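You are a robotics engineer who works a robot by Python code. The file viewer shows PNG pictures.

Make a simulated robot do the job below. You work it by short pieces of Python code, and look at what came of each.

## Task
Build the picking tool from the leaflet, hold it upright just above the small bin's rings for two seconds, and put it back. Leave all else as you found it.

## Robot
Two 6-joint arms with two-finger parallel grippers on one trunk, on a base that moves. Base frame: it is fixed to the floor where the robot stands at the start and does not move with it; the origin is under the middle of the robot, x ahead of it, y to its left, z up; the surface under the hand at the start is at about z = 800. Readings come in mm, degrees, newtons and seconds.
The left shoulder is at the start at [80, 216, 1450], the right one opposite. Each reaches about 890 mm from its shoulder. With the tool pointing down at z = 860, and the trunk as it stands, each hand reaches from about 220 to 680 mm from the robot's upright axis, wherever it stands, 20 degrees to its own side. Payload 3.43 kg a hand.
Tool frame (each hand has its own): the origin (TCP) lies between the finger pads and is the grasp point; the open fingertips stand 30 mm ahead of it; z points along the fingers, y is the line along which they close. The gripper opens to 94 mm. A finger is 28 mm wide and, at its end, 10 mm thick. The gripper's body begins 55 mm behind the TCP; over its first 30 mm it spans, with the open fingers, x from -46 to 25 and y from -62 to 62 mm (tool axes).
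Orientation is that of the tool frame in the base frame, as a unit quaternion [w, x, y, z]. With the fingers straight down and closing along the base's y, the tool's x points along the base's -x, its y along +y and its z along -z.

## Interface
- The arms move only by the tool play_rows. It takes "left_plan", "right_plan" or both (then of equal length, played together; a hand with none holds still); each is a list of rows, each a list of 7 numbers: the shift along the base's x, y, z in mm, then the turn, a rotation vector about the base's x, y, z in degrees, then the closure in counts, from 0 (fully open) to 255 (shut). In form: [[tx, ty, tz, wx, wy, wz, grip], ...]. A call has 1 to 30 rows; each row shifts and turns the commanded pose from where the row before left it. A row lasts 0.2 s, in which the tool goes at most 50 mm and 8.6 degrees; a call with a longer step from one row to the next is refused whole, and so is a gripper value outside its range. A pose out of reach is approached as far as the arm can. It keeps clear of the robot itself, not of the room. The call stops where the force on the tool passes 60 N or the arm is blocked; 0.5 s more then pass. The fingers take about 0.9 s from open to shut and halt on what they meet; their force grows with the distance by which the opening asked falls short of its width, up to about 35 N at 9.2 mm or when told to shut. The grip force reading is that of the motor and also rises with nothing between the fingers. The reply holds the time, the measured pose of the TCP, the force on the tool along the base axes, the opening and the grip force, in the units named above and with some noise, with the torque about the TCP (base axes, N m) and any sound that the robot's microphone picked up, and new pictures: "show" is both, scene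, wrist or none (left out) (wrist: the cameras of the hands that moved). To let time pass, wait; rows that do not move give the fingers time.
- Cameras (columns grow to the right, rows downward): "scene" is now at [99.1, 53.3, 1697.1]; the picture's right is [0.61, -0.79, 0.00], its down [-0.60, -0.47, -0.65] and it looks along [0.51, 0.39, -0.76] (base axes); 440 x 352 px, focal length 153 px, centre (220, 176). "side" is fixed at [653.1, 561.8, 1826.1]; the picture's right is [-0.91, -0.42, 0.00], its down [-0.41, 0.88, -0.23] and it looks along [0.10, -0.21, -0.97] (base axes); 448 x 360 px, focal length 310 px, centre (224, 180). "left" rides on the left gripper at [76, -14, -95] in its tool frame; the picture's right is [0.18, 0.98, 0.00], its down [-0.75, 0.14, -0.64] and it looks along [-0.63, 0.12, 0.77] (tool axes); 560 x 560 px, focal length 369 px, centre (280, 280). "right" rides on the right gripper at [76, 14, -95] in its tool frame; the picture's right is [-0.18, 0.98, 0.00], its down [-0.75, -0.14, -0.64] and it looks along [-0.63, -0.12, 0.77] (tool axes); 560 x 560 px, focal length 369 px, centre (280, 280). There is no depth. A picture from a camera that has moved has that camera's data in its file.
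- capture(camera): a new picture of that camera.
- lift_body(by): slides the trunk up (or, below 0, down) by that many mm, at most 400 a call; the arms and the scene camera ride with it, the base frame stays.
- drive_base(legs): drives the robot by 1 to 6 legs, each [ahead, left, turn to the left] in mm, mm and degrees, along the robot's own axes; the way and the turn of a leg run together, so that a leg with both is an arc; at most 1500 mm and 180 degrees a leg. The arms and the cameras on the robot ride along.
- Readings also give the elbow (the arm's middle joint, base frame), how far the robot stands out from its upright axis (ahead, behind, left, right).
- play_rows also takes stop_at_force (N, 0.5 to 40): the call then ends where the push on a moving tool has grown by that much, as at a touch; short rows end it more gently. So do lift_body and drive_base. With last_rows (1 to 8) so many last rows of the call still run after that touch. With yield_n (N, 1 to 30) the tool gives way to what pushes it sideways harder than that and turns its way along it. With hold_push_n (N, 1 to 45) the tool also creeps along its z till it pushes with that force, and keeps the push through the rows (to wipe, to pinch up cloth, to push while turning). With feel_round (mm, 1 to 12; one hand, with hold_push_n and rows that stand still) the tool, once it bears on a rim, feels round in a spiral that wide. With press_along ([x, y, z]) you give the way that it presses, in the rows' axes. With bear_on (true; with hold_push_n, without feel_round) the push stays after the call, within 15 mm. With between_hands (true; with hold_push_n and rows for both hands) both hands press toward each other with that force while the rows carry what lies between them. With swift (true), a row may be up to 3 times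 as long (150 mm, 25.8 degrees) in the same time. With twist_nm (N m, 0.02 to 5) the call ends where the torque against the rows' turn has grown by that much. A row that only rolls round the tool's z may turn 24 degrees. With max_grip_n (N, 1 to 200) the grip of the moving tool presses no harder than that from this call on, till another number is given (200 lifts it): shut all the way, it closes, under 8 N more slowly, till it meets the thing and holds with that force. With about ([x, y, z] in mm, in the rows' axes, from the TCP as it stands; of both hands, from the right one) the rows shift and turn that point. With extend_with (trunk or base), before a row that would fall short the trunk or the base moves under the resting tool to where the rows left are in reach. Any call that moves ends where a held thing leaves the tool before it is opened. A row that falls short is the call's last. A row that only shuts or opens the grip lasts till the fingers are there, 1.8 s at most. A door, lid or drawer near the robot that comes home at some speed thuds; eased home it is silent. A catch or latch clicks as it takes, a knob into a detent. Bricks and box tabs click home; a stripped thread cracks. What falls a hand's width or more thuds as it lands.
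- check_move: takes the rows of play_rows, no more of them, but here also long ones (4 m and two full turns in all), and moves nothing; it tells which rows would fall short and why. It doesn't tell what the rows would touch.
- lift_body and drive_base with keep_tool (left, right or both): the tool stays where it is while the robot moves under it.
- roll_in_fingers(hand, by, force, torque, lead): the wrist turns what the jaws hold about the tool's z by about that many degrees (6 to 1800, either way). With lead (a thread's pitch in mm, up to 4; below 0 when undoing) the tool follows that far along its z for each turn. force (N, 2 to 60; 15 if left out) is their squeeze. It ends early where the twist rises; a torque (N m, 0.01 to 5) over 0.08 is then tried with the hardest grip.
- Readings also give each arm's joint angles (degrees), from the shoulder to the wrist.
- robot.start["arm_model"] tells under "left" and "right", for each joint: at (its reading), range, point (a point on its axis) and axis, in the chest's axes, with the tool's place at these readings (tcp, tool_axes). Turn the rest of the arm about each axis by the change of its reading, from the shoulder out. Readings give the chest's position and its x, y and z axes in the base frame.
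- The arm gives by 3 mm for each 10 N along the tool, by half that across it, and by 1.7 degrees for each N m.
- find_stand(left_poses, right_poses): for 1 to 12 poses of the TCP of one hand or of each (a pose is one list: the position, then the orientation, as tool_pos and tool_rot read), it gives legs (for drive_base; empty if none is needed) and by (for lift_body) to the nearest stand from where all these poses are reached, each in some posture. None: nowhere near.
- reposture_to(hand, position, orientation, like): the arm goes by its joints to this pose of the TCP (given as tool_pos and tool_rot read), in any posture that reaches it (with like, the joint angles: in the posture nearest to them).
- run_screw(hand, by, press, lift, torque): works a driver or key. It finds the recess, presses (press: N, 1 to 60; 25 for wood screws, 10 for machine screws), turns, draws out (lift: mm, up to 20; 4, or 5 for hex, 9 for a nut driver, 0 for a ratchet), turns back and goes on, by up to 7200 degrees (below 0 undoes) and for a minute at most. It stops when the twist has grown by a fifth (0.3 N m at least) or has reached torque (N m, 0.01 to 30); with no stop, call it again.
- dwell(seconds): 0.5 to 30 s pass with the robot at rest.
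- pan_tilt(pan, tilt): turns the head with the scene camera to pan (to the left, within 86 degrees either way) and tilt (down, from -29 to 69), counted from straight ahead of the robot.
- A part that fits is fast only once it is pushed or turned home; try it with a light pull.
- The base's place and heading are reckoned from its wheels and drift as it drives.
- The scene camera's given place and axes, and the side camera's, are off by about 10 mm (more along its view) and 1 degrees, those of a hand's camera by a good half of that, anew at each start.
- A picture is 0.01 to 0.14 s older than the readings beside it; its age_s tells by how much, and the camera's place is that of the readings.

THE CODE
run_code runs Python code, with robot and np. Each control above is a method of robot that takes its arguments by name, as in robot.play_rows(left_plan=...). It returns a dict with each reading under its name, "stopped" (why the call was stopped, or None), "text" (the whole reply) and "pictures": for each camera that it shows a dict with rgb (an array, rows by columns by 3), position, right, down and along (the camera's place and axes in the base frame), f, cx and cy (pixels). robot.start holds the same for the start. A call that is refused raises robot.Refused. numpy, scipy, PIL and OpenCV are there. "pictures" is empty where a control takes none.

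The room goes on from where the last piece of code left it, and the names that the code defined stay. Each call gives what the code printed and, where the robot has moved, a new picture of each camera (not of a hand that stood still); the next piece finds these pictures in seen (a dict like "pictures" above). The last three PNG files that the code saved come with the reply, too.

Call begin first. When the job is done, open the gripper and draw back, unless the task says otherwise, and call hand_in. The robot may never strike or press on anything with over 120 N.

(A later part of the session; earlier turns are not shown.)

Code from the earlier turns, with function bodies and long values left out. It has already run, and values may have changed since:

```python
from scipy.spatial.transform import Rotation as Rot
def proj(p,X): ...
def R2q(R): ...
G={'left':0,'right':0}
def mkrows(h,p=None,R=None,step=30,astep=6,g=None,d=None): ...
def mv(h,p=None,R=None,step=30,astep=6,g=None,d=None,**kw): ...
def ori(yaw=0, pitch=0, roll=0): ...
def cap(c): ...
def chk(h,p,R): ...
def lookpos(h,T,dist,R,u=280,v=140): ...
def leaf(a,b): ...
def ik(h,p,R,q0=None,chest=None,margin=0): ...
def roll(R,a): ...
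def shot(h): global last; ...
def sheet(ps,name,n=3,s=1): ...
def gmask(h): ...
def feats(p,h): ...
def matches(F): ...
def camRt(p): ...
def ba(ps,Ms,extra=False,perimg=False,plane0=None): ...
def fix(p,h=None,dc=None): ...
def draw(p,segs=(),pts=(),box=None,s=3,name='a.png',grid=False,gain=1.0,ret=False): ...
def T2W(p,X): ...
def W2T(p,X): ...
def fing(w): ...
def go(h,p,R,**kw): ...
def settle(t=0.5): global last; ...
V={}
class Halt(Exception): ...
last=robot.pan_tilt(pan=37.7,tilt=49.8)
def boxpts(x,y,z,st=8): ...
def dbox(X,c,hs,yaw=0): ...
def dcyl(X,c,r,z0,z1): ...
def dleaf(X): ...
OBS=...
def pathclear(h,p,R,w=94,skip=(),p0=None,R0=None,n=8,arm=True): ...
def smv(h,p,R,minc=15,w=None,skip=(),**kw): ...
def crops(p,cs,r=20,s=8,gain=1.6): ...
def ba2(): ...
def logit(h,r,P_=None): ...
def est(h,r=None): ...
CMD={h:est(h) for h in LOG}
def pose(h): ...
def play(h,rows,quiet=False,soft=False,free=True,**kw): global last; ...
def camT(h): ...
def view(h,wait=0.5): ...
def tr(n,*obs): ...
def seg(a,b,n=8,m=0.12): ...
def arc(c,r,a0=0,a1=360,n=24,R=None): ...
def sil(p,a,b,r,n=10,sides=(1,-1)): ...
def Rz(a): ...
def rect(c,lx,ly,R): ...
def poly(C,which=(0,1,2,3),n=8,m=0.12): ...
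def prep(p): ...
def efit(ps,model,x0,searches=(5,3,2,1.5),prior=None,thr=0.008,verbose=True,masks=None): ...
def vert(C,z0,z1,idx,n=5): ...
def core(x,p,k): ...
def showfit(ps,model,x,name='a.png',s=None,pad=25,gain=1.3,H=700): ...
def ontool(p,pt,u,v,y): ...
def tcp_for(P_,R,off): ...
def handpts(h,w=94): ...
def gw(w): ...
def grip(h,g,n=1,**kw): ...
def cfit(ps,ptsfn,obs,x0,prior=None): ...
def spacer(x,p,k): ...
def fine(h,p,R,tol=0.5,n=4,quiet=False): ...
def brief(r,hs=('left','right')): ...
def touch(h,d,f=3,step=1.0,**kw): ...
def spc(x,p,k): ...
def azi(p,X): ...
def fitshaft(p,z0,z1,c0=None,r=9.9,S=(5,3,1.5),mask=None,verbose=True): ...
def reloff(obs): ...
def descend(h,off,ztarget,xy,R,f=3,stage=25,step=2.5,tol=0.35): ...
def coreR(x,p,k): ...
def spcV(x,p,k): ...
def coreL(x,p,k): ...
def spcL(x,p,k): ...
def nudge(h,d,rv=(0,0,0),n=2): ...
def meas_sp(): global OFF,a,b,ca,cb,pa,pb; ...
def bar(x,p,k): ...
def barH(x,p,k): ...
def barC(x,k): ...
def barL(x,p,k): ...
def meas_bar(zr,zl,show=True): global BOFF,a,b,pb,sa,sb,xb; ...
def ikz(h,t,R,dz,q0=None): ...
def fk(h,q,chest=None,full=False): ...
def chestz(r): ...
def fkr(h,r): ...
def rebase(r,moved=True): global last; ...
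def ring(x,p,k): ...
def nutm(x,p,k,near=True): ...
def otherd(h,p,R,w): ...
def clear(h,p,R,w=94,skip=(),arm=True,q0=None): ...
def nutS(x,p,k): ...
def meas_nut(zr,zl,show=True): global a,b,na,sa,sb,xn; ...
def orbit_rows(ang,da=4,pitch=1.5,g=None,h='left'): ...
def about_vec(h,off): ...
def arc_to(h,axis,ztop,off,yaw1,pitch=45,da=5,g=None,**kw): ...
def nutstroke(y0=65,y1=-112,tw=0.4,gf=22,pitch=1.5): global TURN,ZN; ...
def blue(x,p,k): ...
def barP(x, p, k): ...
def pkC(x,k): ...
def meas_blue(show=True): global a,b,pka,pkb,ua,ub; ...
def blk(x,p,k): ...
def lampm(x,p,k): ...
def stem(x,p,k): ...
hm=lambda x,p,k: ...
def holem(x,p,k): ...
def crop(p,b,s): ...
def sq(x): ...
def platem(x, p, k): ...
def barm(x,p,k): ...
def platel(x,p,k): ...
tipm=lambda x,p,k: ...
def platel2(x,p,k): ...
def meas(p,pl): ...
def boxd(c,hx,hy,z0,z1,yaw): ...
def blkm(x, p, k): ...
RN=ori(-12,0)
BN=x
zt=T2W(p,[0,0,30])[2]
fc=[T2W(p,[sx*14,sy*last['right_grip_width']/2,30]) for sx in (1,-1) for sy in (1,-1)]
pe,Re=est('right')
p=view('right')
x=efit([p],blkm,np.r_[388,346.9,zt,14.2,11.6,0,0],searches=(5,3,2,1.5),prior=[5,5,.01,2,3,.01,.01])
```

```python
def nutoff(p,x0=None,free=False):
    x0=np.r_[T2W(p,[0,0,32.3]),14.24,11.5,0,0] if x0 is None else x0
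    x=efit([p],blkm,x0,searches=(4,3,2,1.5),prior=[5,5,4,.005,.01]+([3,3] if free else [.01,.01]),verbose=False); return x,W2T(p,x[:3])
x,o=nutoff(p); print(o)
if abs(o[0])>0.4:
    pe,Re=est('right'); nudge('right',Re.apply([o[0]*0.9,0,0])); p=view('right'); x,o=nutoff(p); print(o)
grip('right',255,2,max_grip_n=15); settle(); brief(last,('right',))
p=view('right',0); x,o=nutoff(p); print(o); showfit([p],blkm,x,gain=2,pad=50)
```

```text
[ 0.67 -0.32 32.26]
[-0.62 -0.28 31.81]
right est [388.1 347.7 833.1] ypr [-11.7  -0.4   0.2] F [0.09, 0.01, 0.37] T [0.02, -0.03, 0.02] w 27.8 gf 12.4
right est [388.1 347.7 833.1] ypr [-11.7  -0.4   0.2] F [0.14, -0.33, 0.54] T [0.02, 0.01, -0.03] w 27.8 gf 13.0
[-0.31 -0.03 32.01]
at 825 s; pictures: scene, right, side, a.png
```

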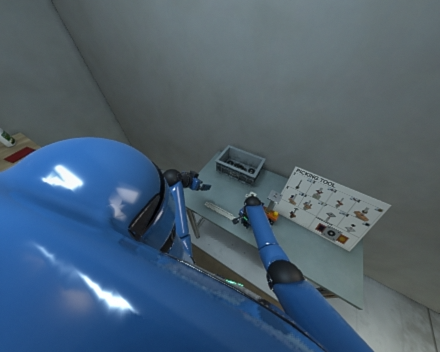

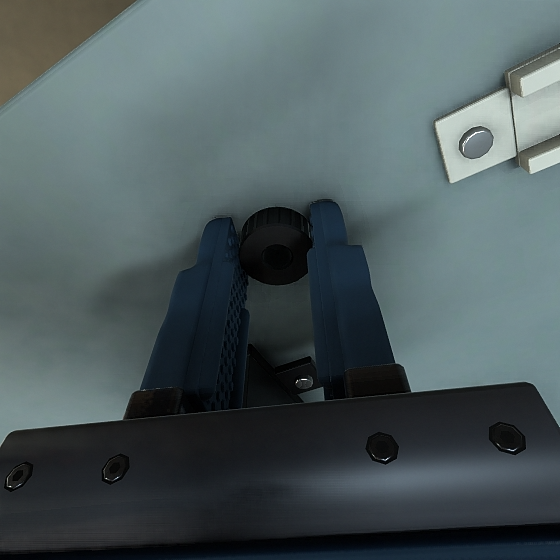

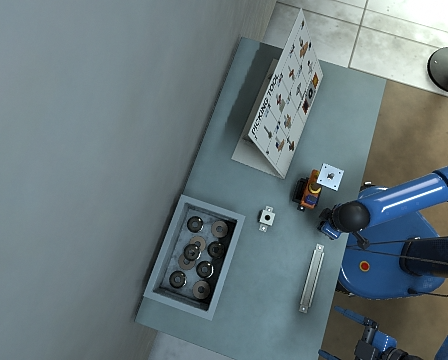

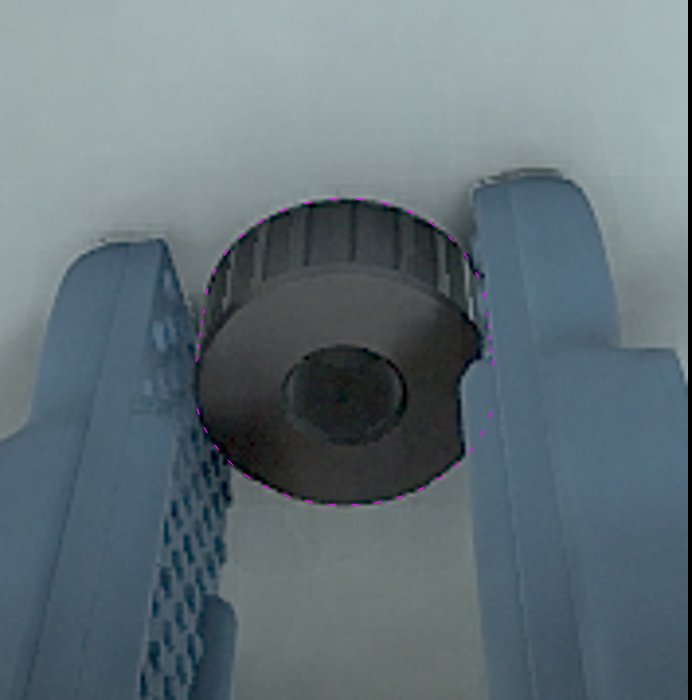

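```python
del OBS['blk']
grip('right',255,1,max_grip_n=22)
touch('right',[-4,2,15],f=6,step=3)
smv('right',(360,360,905),ori(-10,0),step=15,minc=15)
r=robot.lift_body(by=85); rebase(r,False); print(last['trunk travel left (down, up)'])
smv('right',(375,365,1120),ori(-5,15),step=20,minc=20)
smv('right',(470,290,1125),ori(0,6),step=15,minc=15)
RN=ori(10,0); NOFF=np.array([-0.3,0,32.0])
P_=tcp_for((481.3,278.7,1082),RN,NOFF)
smv('right',P_,RN,step=10,minc=8); fine('right',P_,RN)
R_=ori(-70,62); P2=lookpos('left',(481,278,1068),290,R_,285,150); print(P2, clear('left',P2,R_)[:3])
smv('left',(400,520,1130),ori(-40,55))
smv('left',P2,R_); POBS2=(P2,R_)
p=view('right'); pl=view('left',0); brief(last,('right',)); print(last['right_joint angles'])
x,o=nutoff(p,free=True); print(x,o)
draw(p,[arc((481.3,278.7,1068.5),4)[:,:3]],box=(210,150,340,300),s=6,name='a.png',grid=20,gain=1.6)
c=proj(pl,(481,278.3,1072))
draw(pl,[arc((481.3,278.6,1069.5),4)[:,:3]],box=(c[0]-55,c[1]-50,c[0]+55,c[1]+50),s=8,name='b.png',grid=20,gain=1.2)
```

```text
right est [387.9 347.4 832.5] ypr [-11.7  -0.4   0.2] F [-0.12, -0.39, 1.39] T [0.0, 0.01, 0.02] w 27.7 gf 20.6
right est [385.8 349.3 848.9] ypr [-11.7  -0.4   0.2] F [-0.4, -0.1, -0.4] T [0.0, 0.02, -0.01] w 27.7 gf 20.3
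right est [360.  357.3 903.8] ypr [-10.2  -0.1  -0.2] F [-0.7, -0.1, -0.2] T [0.03, -0.01, 0.01] w 27.7 gf 20.1
[ -78.75  193.8  1506.5 ] [ 0.    0.   -0.13] [-77.6, 195.2, -0.1] [-76.8, 193.1, 1503.9]
left est [ 328.8  620.4 1136. ] ypr [-0.7 40.1  0.6] F [0.31, 0.15, 0.24] T [0.01, -0.02, 0.01] w 93.7 gf 0.1
right est [361.4 357.6 991. ] ypr [-10.2  -0.1  -0.2] F [0.18, 0.03, -0.07] T [0.01, 0.02, 0.01] w 27.7 gf 19.8
[-838.0, 2.0]
right est [ 373.8  365.7 1119.2] ypr [-4.7 15.2 -0.2] F [0.4, -0.7, -0.6] T [-0.04, 0.01, -0.01] w 27.7 gf 20.8
right est [ 468.5  289.3 1123.7] ypr [-0.   6.1  0.2] F [-0.5, -0.6, -0.7] T [-0.01, 0.02, 0.01] w 27.7 gf 19.8
right est [ 480.7  279.7 1113.8] ypr [10.1  0.   0.2] F [0.6, -0.3, -0.6] T [0.0, 0.01, -0.03] w 27.7 gf 20.6
right est [ 482.1  279.4 1114.6] ypr [10.   0.1  0.1] F [-0.2, 0.5, -0.1] T [-0.01, 0.01, 0.0] w 27.7 gf 20.3
[ 415.6   431.65 1130.48] [(82.6, 'hand', 'other hand'), (129.3, 'fing', 'plate'), (141.1, 'fing', 'shaft')]
left est [ 400.1  518.8 1129.9] ypr [-40.2  55.    0.2] F [0.4, 0.0, 0.3] T [-0.01, 0.0, 0.02] w 93.7 gf 0.1
left est [ 416.6  428.8 1130.2] ypr [-70.2  62.2   0.2] F [-0.1, -0.8, -0.1] T [0.01, -0.02, -0.03] w 93.7 gf 0.0
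right est [ 482.2  279.5 1114.5] ypr [10.   0.1  0.1] F [0.01, 0.25, 0.0] T [0.0, 0.01, 0.01] w 27.7 gf 19.7
[-32.3, 38.6, 0.0, 71.6, 0.0, -110.0, 22.2]
[ 482.28  279.56 1082.81   14.24   11.5     1.01    0.06] [-0.    0.03 31.68]
at 843 s; pictures: scene, right, left, side, a.png, b.png
```

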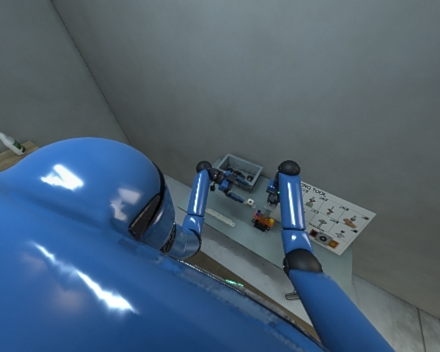

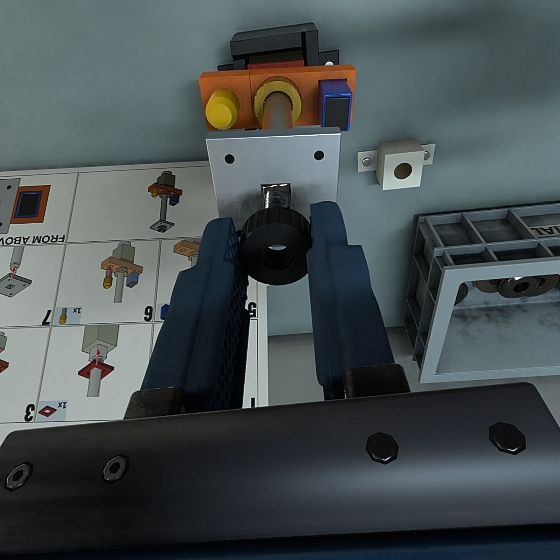

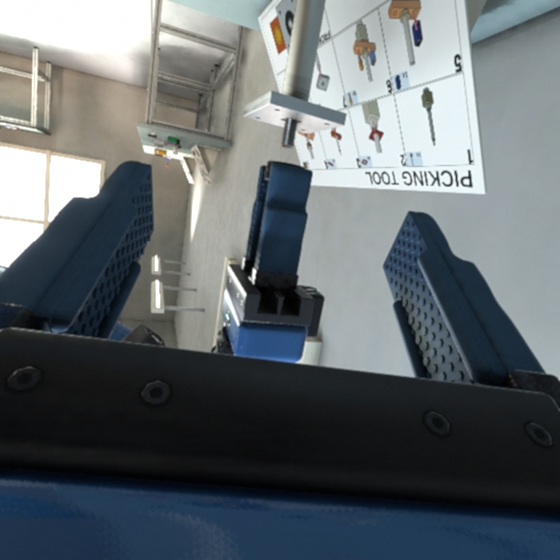

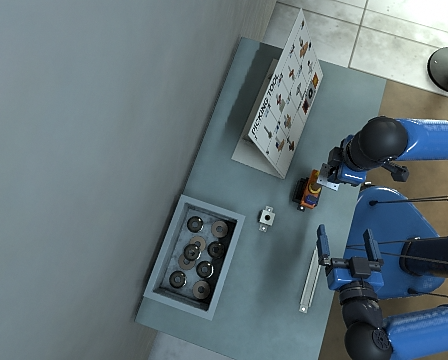

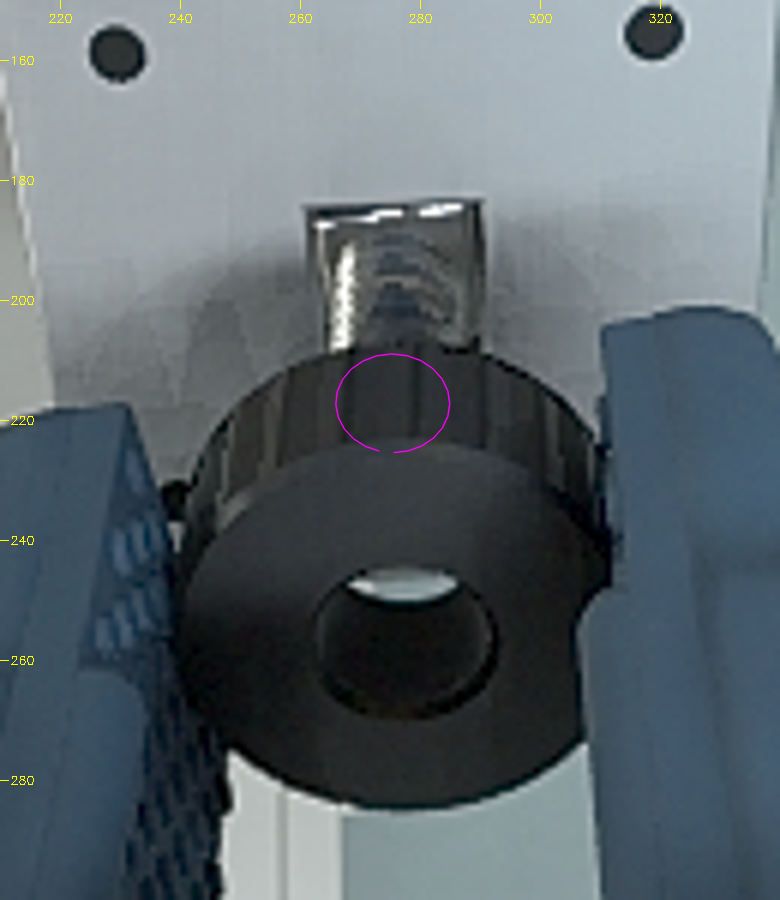

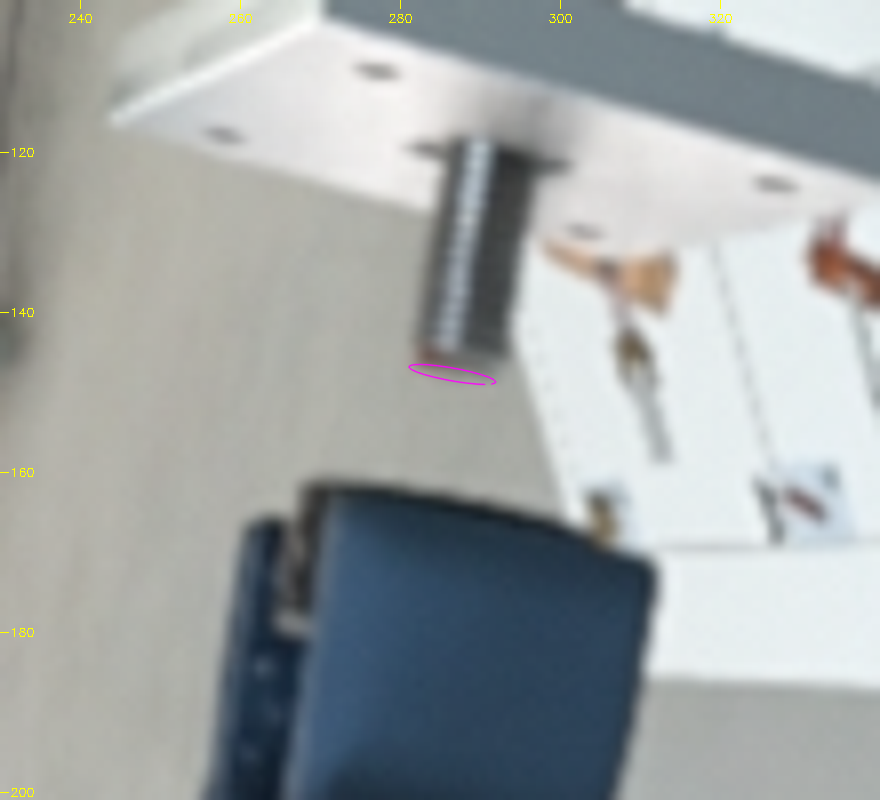

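```python
def nmeas(p,pl,show=True):
    xn,o=nutoff(p)
    def pm(x,p,k):
        C=rect(x[:3],56,56,x[3]); return np.vstack([seg(C[3],C[0],14,.05),seg(C[0],C[0]+(C[1]-C[0])*.4,6),seg(C[3],C[3]+(C[2]-C[3])*.35,6)])
    xp=efit([p],pm,[481.3,278.7,1047.5,2.3],searches=(4,2,1.5),prior=[3,3,.01,2],verbose=False)
    xt,mt=fitshaft(pl,1052,1065,c0=(481.3,278.6),r=4.8,S=(3,2,1.5),verbose=False)
    zb=xn[2]
    nm=lambda x,p,k: sil(p,(x[0],x[1],zb+0.8),(x[0],x[1],zb+11),14.1,10,sides=(SIDE,))
    xl=efit([pl],nm,xn[:2],searches=(3,2,1.5),prior=[3,3],verbose=False)
    print('nut',xn[:3],'plate',xp,'thread L',xt,'nut L',xl)
    if show:
        showfit([pl],lambda x,p,k:np.vstack([nm(xl,p,k),mt(xt,p,k)]),xl,name='b.png',gain=1.4,pad=15); showfit([p],lambda x,p,k:np.vstack([pm(xp,p,k),blkm(xn,p,k)]),xp,name='a.png',gain=1.6)
    return reloff([(p,xn[:3],xp[:3]),(pl,np.r_[xl,zb],np.r_[xt[:2],1060])])
for SIDE in (1,-1): print(SIDE,proj(pl,sil(pl,(482,279,1084),(482,279,1090),14.1,2,sides=(SIDE,))[:,:3]))
SIDE=1 if proj(pl,sil(pl,(482,279,1084),(482,279,1090),14.1,2,sides=(1,))[0,:3])[0]<280 else -1
print(nmeas(p,pl))
```

```text
1 [[265.28 165.25]
 [264.04 173.32]]
-1 [[303.19 171.89]
 [301.8  179.9 ]]
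nut [ 482.3   279.5  1082.79] plate [ 482.99  278.76 1047.5     1.91] thread L [481.57 278.68   4.12] nut L [482.27 279.49]
laterals [0.72 0.98]
[0.76 0.7 ]
at 843 s; pictures: b.png, a.png
```

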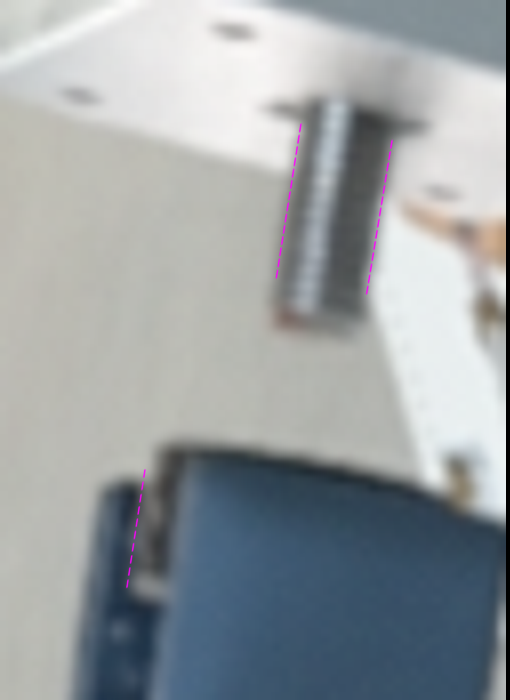

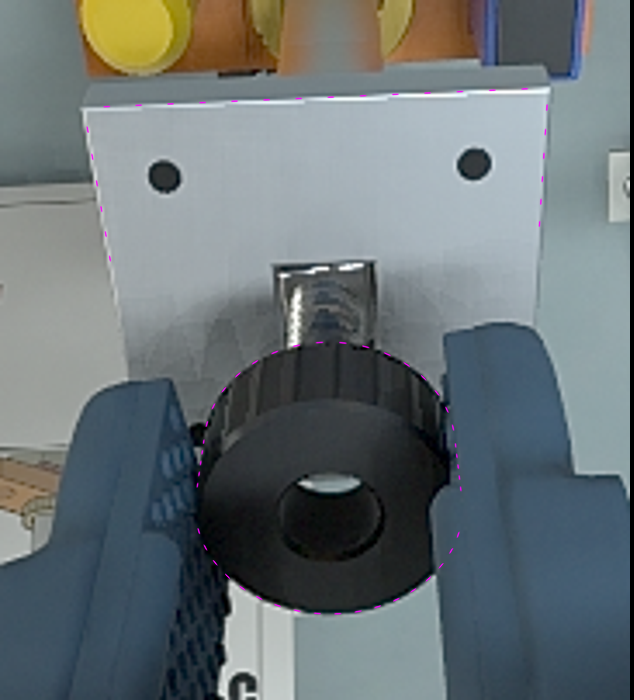

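```python
NXY=np.array([481.4,278.8]); NOFF=np.array([0,0,31.8])
descend('right',NOFF,1073,NXY,RN,f=3,stage=10,step=2)
fine('right',tcp_for(np.r_[NXY,1072],RN,NOFF),RN)
p=view('right'); pl=view('left',0); print(nmeas(p,pl))
c=proj(pl,(481,278.3,1068))
draw(pl,box=(c[0]-45,c[1]-40,c[0]+45,c[1]+40),s=10,name='c.png',grid=10,gain=1.4)
```

```text
part [ 480.7   277.5  1072.08] F [0.1, 0.3, -0.6]
right est [ 482.2  278.4 1105. ] ypr [10.   0.1  0.1] F [0.0, -0.1, -0.1] T [0.0, -0.02, -0.01] w 27.7 gf 20.4
nut [ 482.1   278.38 1072.65] plate [ 480.45  278.8  1047.5     1.92] thread L [481.59 278.7    4.09] nut L [481.62 278.2 ]
laterals [-0.38 -0.18]
[-0.02 -0.38]
at 847 s; pictures: scene, right, side, b.png, a.png, c.png
```

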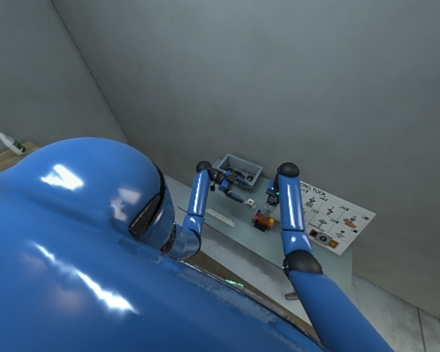

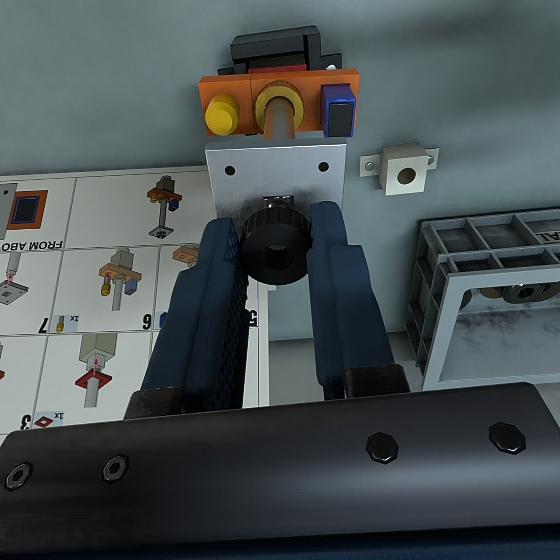

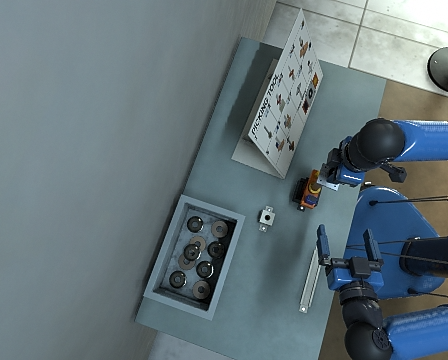

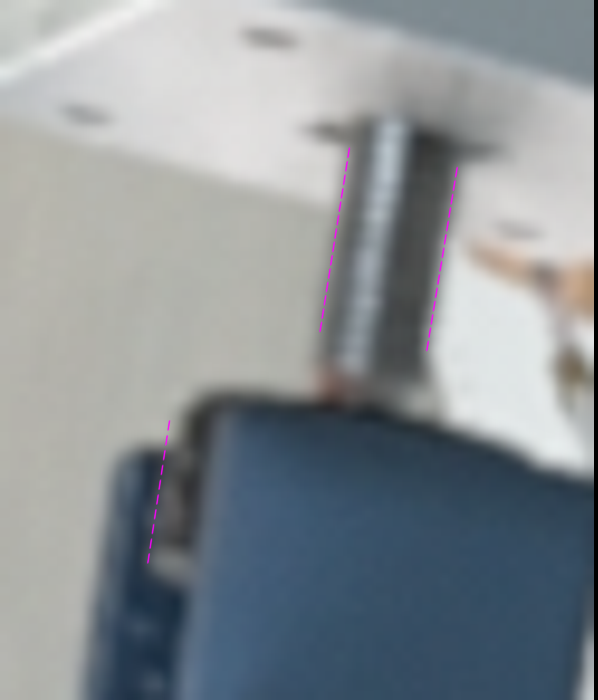

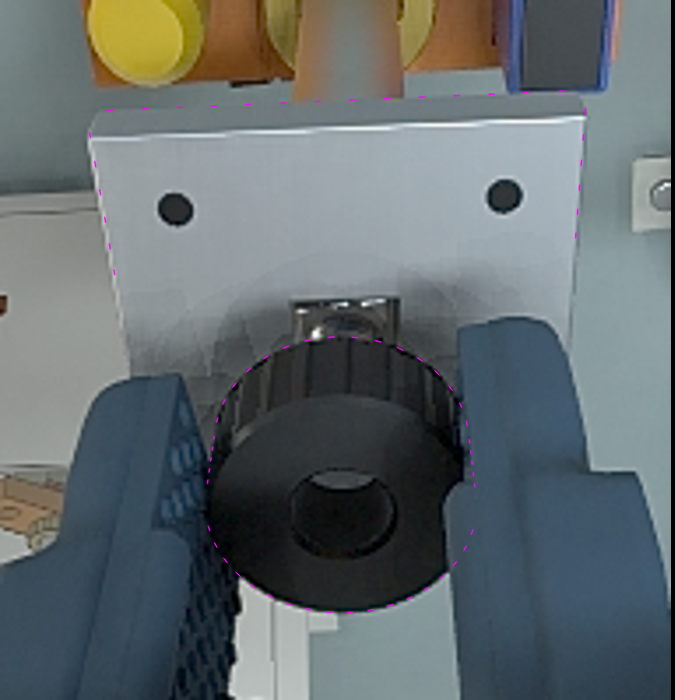

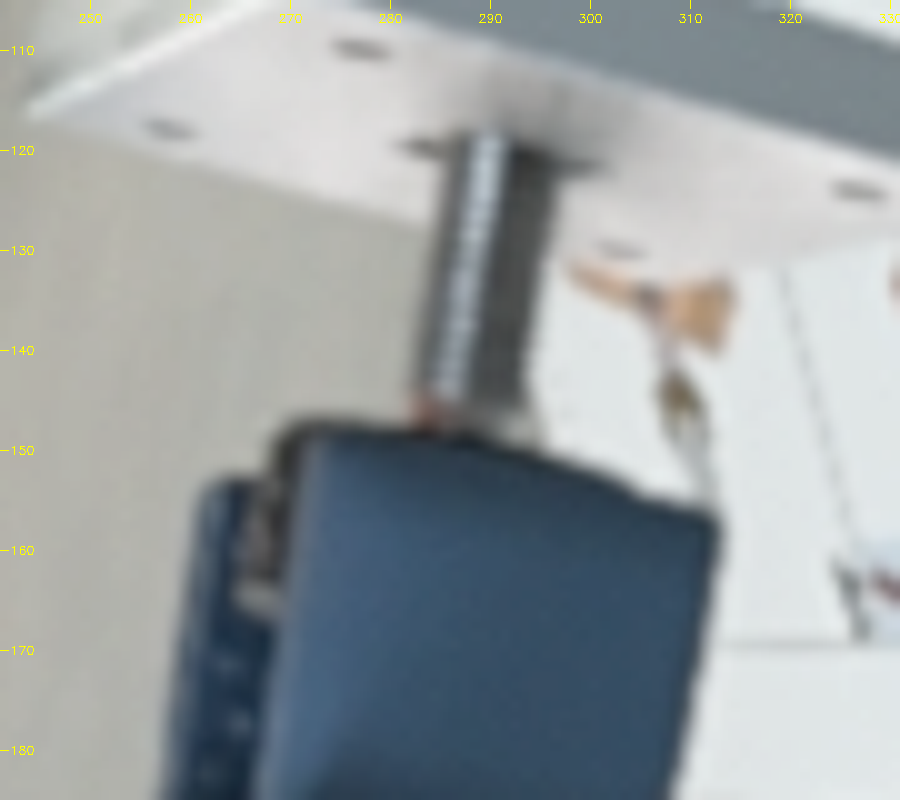

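```python
nudge('right',[-0.3,0.3,0])
touch('right',[0,0,-14],f=3,step=0.7)
p=view('right'); pl=view('left',0); brief(last,('right',)); print(T2W(p,NOFF), nutoff(p,free=True))
draw(p,box=(225,170,330,300),s=7,name='a.png',grid=20,gain=2)
c=proj(pl,(481,278.3,1068))
draw(pl,box=(c[0]-45,c[1]-40,c[0]+45,c[1]+40),s=10,name='c.png',grid=10,gain=1.4)
```

```text
right est [ 481.8  279.2 1089.2] ypr [10.  -0.1 -0.1] F [0.0, -1.0, -2.6] T [-0.05, 0.06, -0.03] w 27.7 gf 20.0
STOPPED stopped in row 20 (right hand): the force on the tool changed by as much as was asked; the commanded pose now lies on the row's line, as far along as the tool got
  >> stopped in row 20 (right hand): the force on the tool changed by as much as was asked; the commanded pose now lies on the row's line, as far along as the tool got
right est [ 481.9  279.2 1089.1] ypr [10.  -0.  -0.1] F [-0.86, -0.43, -1.68] T [-0.09, 0.06, -0.02] w 27.7 gf 19.8
[ 481.85  279.17 1057.28] (array([ 482.3 ,  279.37, 1056.75,   14.24,   11.5 ,    4.86,   -0.8 ]), array([-0.48,  0.11, 32.32]))
at 853 s; pictures: scene, right, side, a.png, c.png
```

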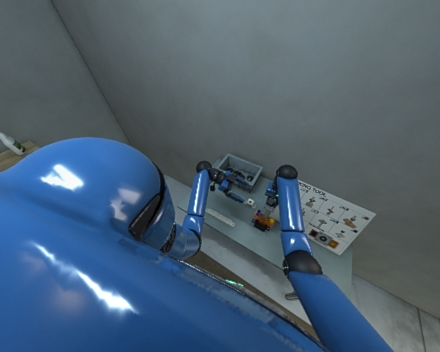

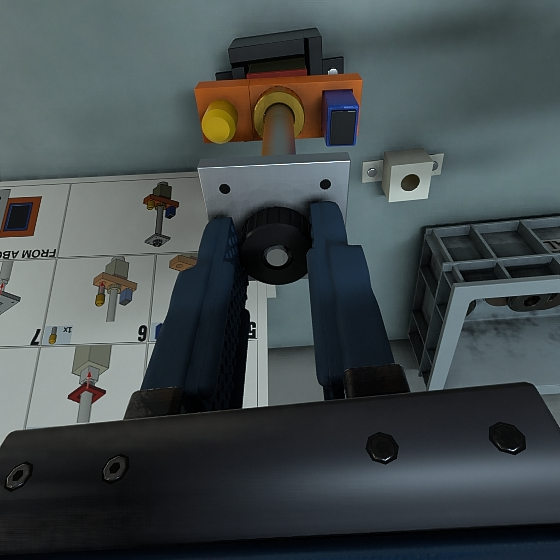

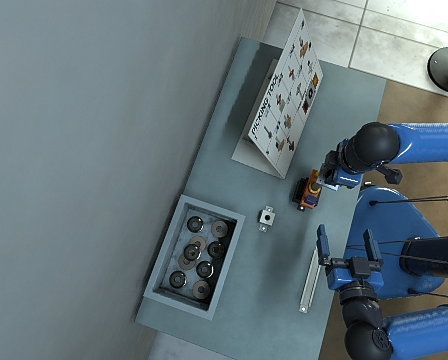

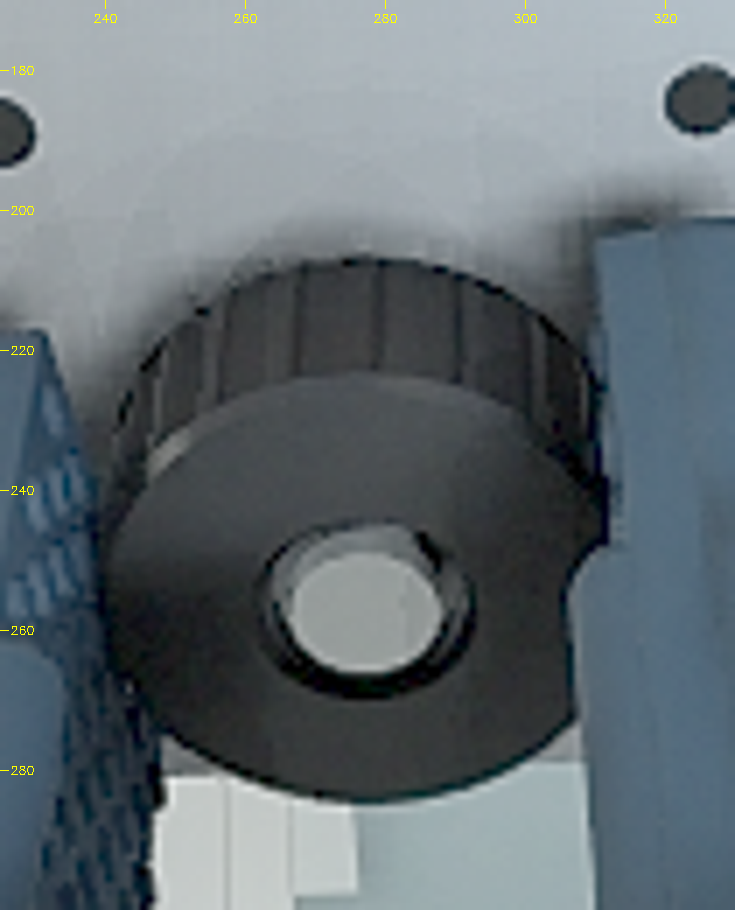

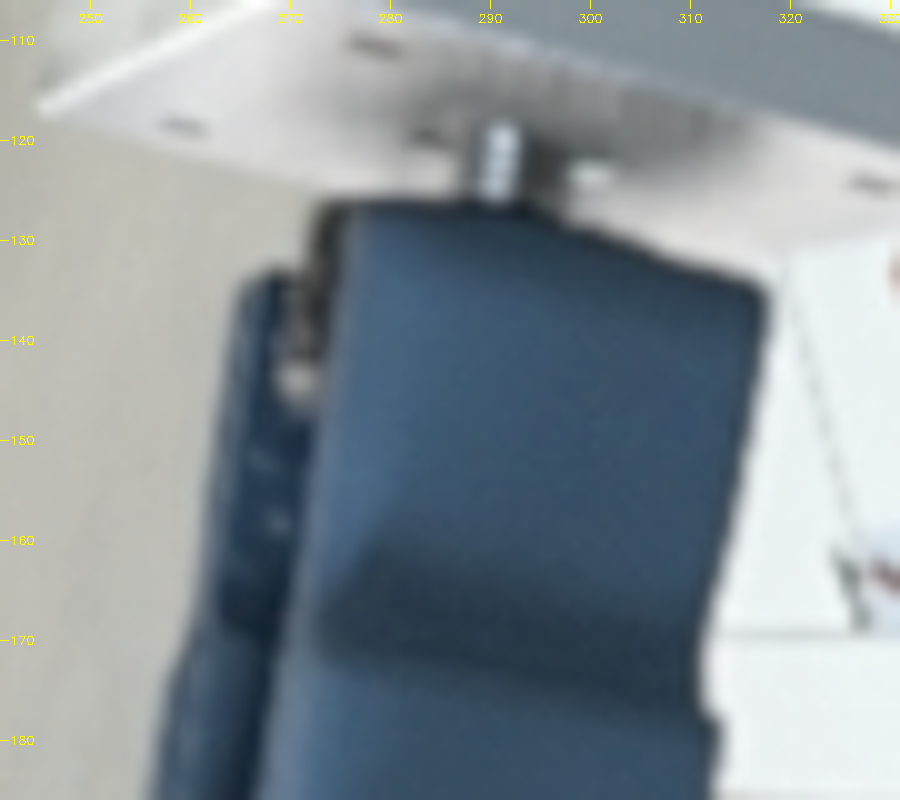

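```python
R_=ori(-70,62); P2=lookpos('left',(481,278,1062),340,R_,285,150); smv('left',P2,R_)
CMD['right']=est('right')
play('right',[[0,0,-1.5*9/360,0,0,-9,255]]*10+[[0]*6+[255]]*2,twist_nm=0.25)
p=view('right'); pl=view('left',0); brief(last,('right',)); print(last['right_joint angles'])
c=proj(pl,(481,278.3,1060))
draw(pl,box=(c[0]-45,c[1]-40,c[0]+45,c[1]+40),s=10,name='c.png',grid=10,gain=1.4)
```

```text
left est [ 395.5  478.4 1130.7] ypr [-70.  62.  -0.] F [-0.3, 0.9, 0.1] T [-0.01, -0.04, 0.01] w 93.7 gf 0.1
right est [ 483.   278.8 1089.1] ypr [-80.4   0.1  -0.1] F [-0.53, -0.1, -2.14] T [-0.04, 0.05, 0.01] w 27.7 gf 19.9
right est [ 483.   278.7 1089.1] ypr [-80.3  -0.    0. ] F [-0.72, 0.43, -2.12] T [-0.03, 0.04, -0.02] w 27.7 gf 19.8
[-32.2, 37.9, 0.0, 68.4, 0.0, -106.4, 112.4]
at 858 s; pictures: scene, right, left, side, c.png
```

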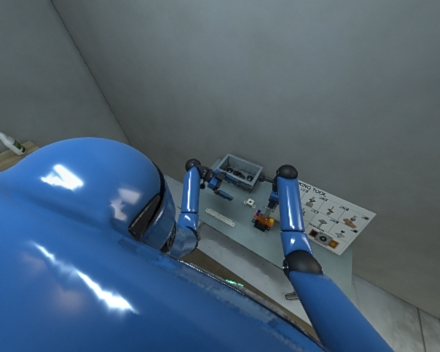

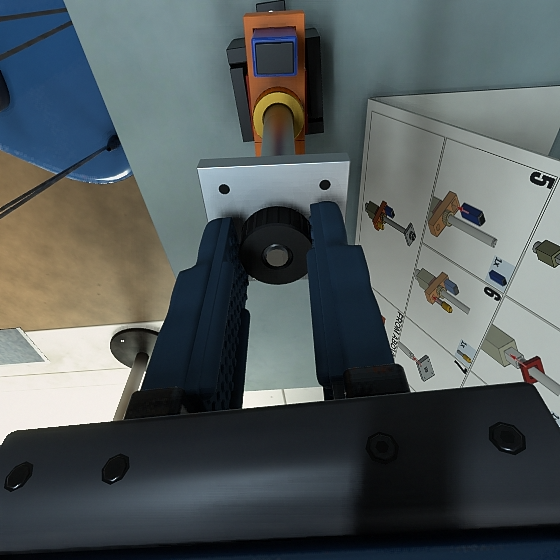

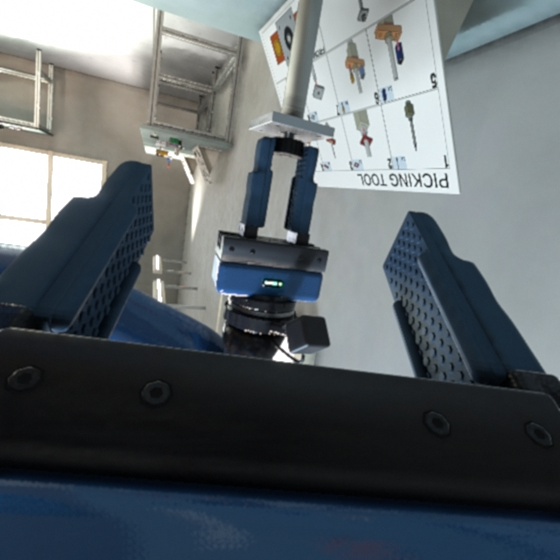

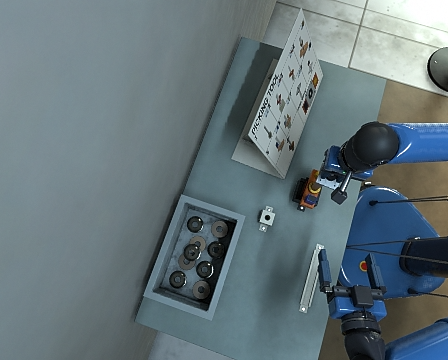

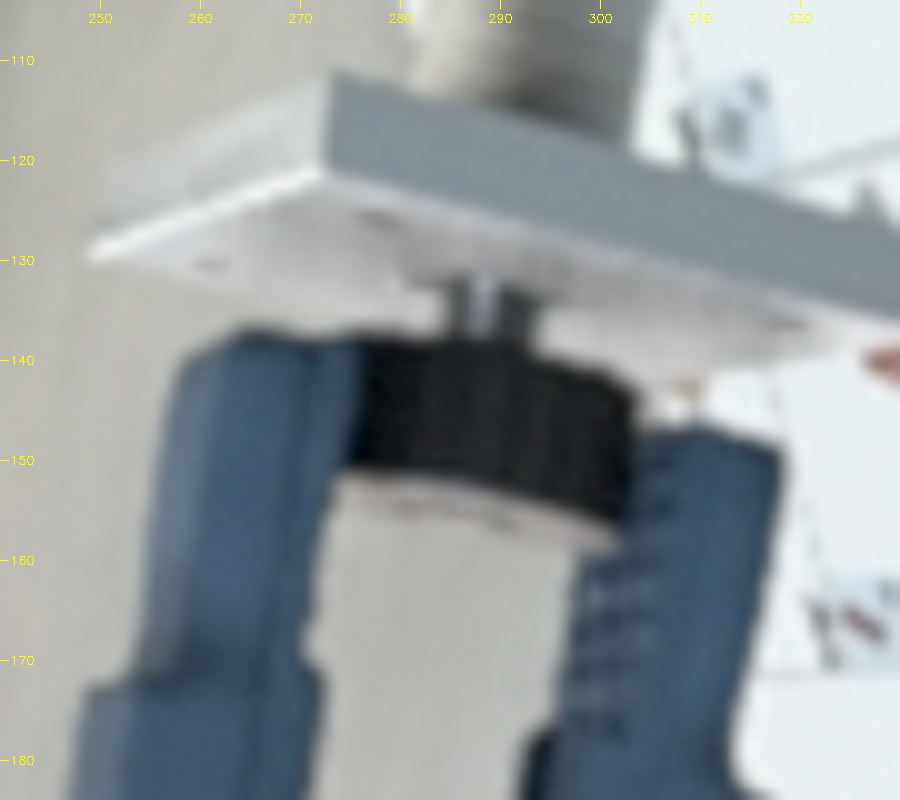

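```python
def nutz(pl):
    def m(x,p,k):
        c=np.r_[x[:2],x[2]];v=p['position'][:2]-c[:2];a0=np.degrees(np.arctan2(v[1],v[0]))
        return np.vstack([arc(c,14,a0-40,a0+40,10),arc(c+[0,0,11.8],14,a0-40,a0+40,10)])
    return m
nudge('right',[-0.4,0,-0.6])
m=nutz(pl); xz=efit([pl],m,[481.6,278.7,1057],searches=(3,2,1.5),prior=[.01,.01,3])
r=robot.roll_in_fingers(hand='right',by=360,force=15,lead=1.5); last=r; print(r['text']); CMD['right']=est('right')
```

```text
fit [ 481.6   278.7  1056.78] med 0.18 n 23
time_s: 884.3
left_tool_pos: [395.2, 478.3, 1131.7]
left_tool_rot: [0.423, 0.491, 0.702, -0.296]
left_wrist_force: [0.7, -0.2, 0.1]
left_mean force: [0.04, -0.05, -0.02]
left_ft_torque: [0.0, 0.02, 0.01]
left_grip_width: 93.7
left_gripper_force: 0.0
left_joint angles: [36.2, 9.6, 0.0, 100.4, 67.3, -113.0, -78.7]
left_elbow: [81.9, 467.9, 1154.7]
right_tool_pos: [483.2, 277.9, 1088.5]
right_tool_rot: [-0.001, 0.643, 0.765, -0.002]
right_wrist_force: [-0.3, 0.3, 0.0]
right_mean force: [-0.03, 0.05, -0.66]
right_ft_torque: [0.02, -0.01, 0.02]
right_grip_width: 43.8
right_gripper_force: 0.0
right_joint angles: [-32.2, 38.0, 0.0, 68.1, 0.0, -106.2, 112.2]
right_elbow: [214.6, 109.9, 1241.4]
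trunk travel left (down, up): [-836.0, 4.0]
robot x, y, heading: [-77.6, 195.2, -0.1]
stands out: [613.0, 390.0, 517.0, 323.0]
chest position: [-76.4, 192.8, 1504.0]
chest axes: [[1.0, -0.0022, -0.0002], [0.0022, 1.0, -0.0001], [0.0002, 0.0001, 1.0]]
head pan, tilt: [37.7, 49.8]
fingers rolled: 360.0
strokes: 3
at 884 s; pictures: scene, right, side
```

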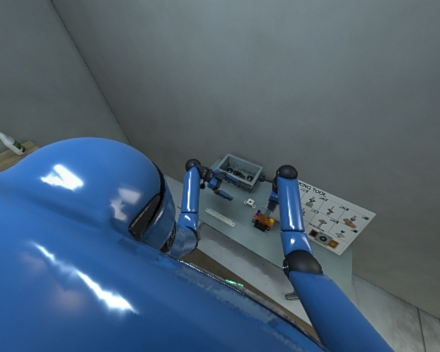

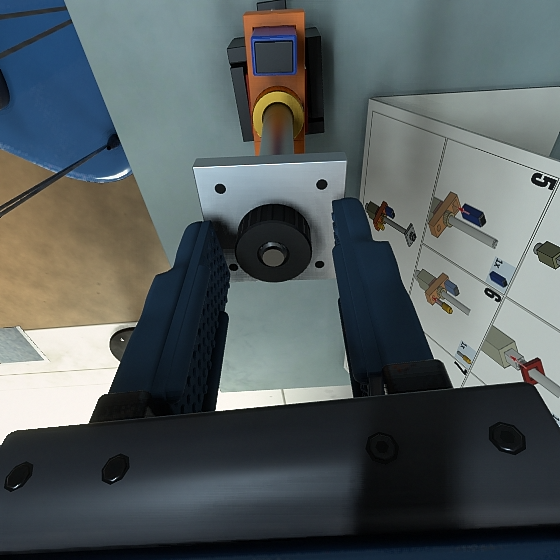

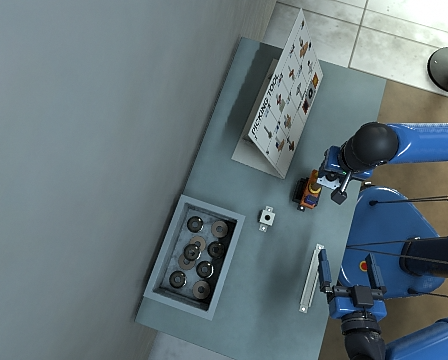

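```python
G['right']=gw(last['right_grip_width'])
def nstate():
    global p,pl
    p=view('right'); pl=view('left',0); brief(last,('right',))
    m=nutz(pl); z0=nstate.z
    xz=efit([pl],m,[481.6,278.7,z0],searches=(3,2,1.5),prior=[.01,.01,3],verbose=False); nstate.z=xz[2]
    x,o=nutoff(p,np.r_[481.6,278.7,xz[2],14.24,11.5,0,0]); print('nut bottom (left cam)',xz[2],'right cam',x[:3],'in tool',o)
    c=proj(pl,(481,278.3,1060))
    draw(pl,box=(c[0]-45,c[1]-40,c[0]+45,c[1]+40),s=10,name='c.png',grid=10,gain=1.4); showfit([p],blkm,x,gain=1.8,pad=40)
    return o
nstate.z=1055.3; o=nstate()
```

```text
right est [ 483.6  278.9 1088.3] ypr [-80.1   0.1  -0.2] F [-0.1, 0.26, -0.05] T [0.03, -0.01, -0.02] w 43.8 gf 0.1
nut bottom (left cam) 1054.9961317651964 right cam [ 482.22  279.66 1055.93] in tool [ 1.   -1.05 32.41]
at 885 s; pictures: scene, side, c.png, a.png
```

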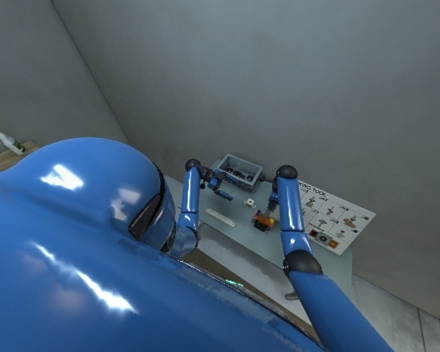

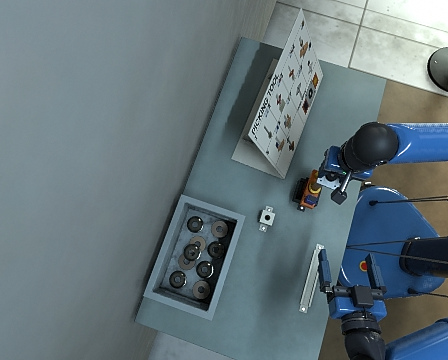

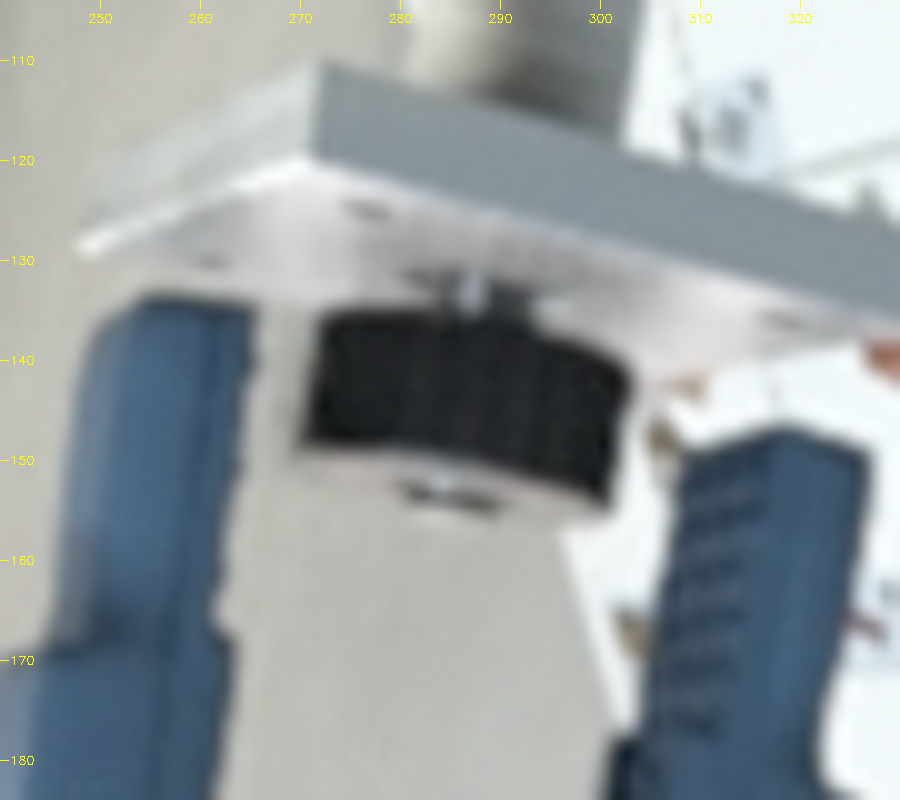

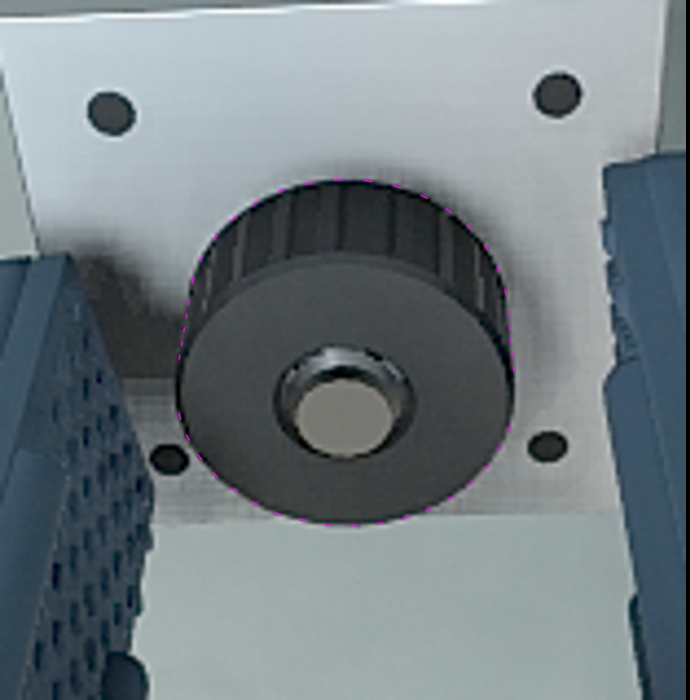

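```python
pe,Re=est('right'); nudge('right',Re.apply([o[0]*0.6,o[1],0])+[0,0,-0.4])
r=robot.roll_in_fingers(hand='right',by=720,force=15,lead=1.5); last=r; print(r['text'].split('head pan')[1]); CMD['right']=est('right'); G['right']=gw(last['right_grip_width'])
nstate.z-=3; o=nstate()
```

```text
, tilt: [37.7, 49.8]
fingers rolled: 720.0
strokes: 5
right est [ 481.3  279.1 1083.4] ypr [-80.5  -0.2   0.1] F [-0.31, -0.27, 0.49] T [0.01, -0.01, 0.0] w 43.6 gf 0.0
nut bottom (left cam) 1052.1188505226721 right cam [ 481.96  278.66 1051.78] in tool [-0.65  0.42 31.63]
at 934 s; pictures: scene, right, side, c.png, a.png
```

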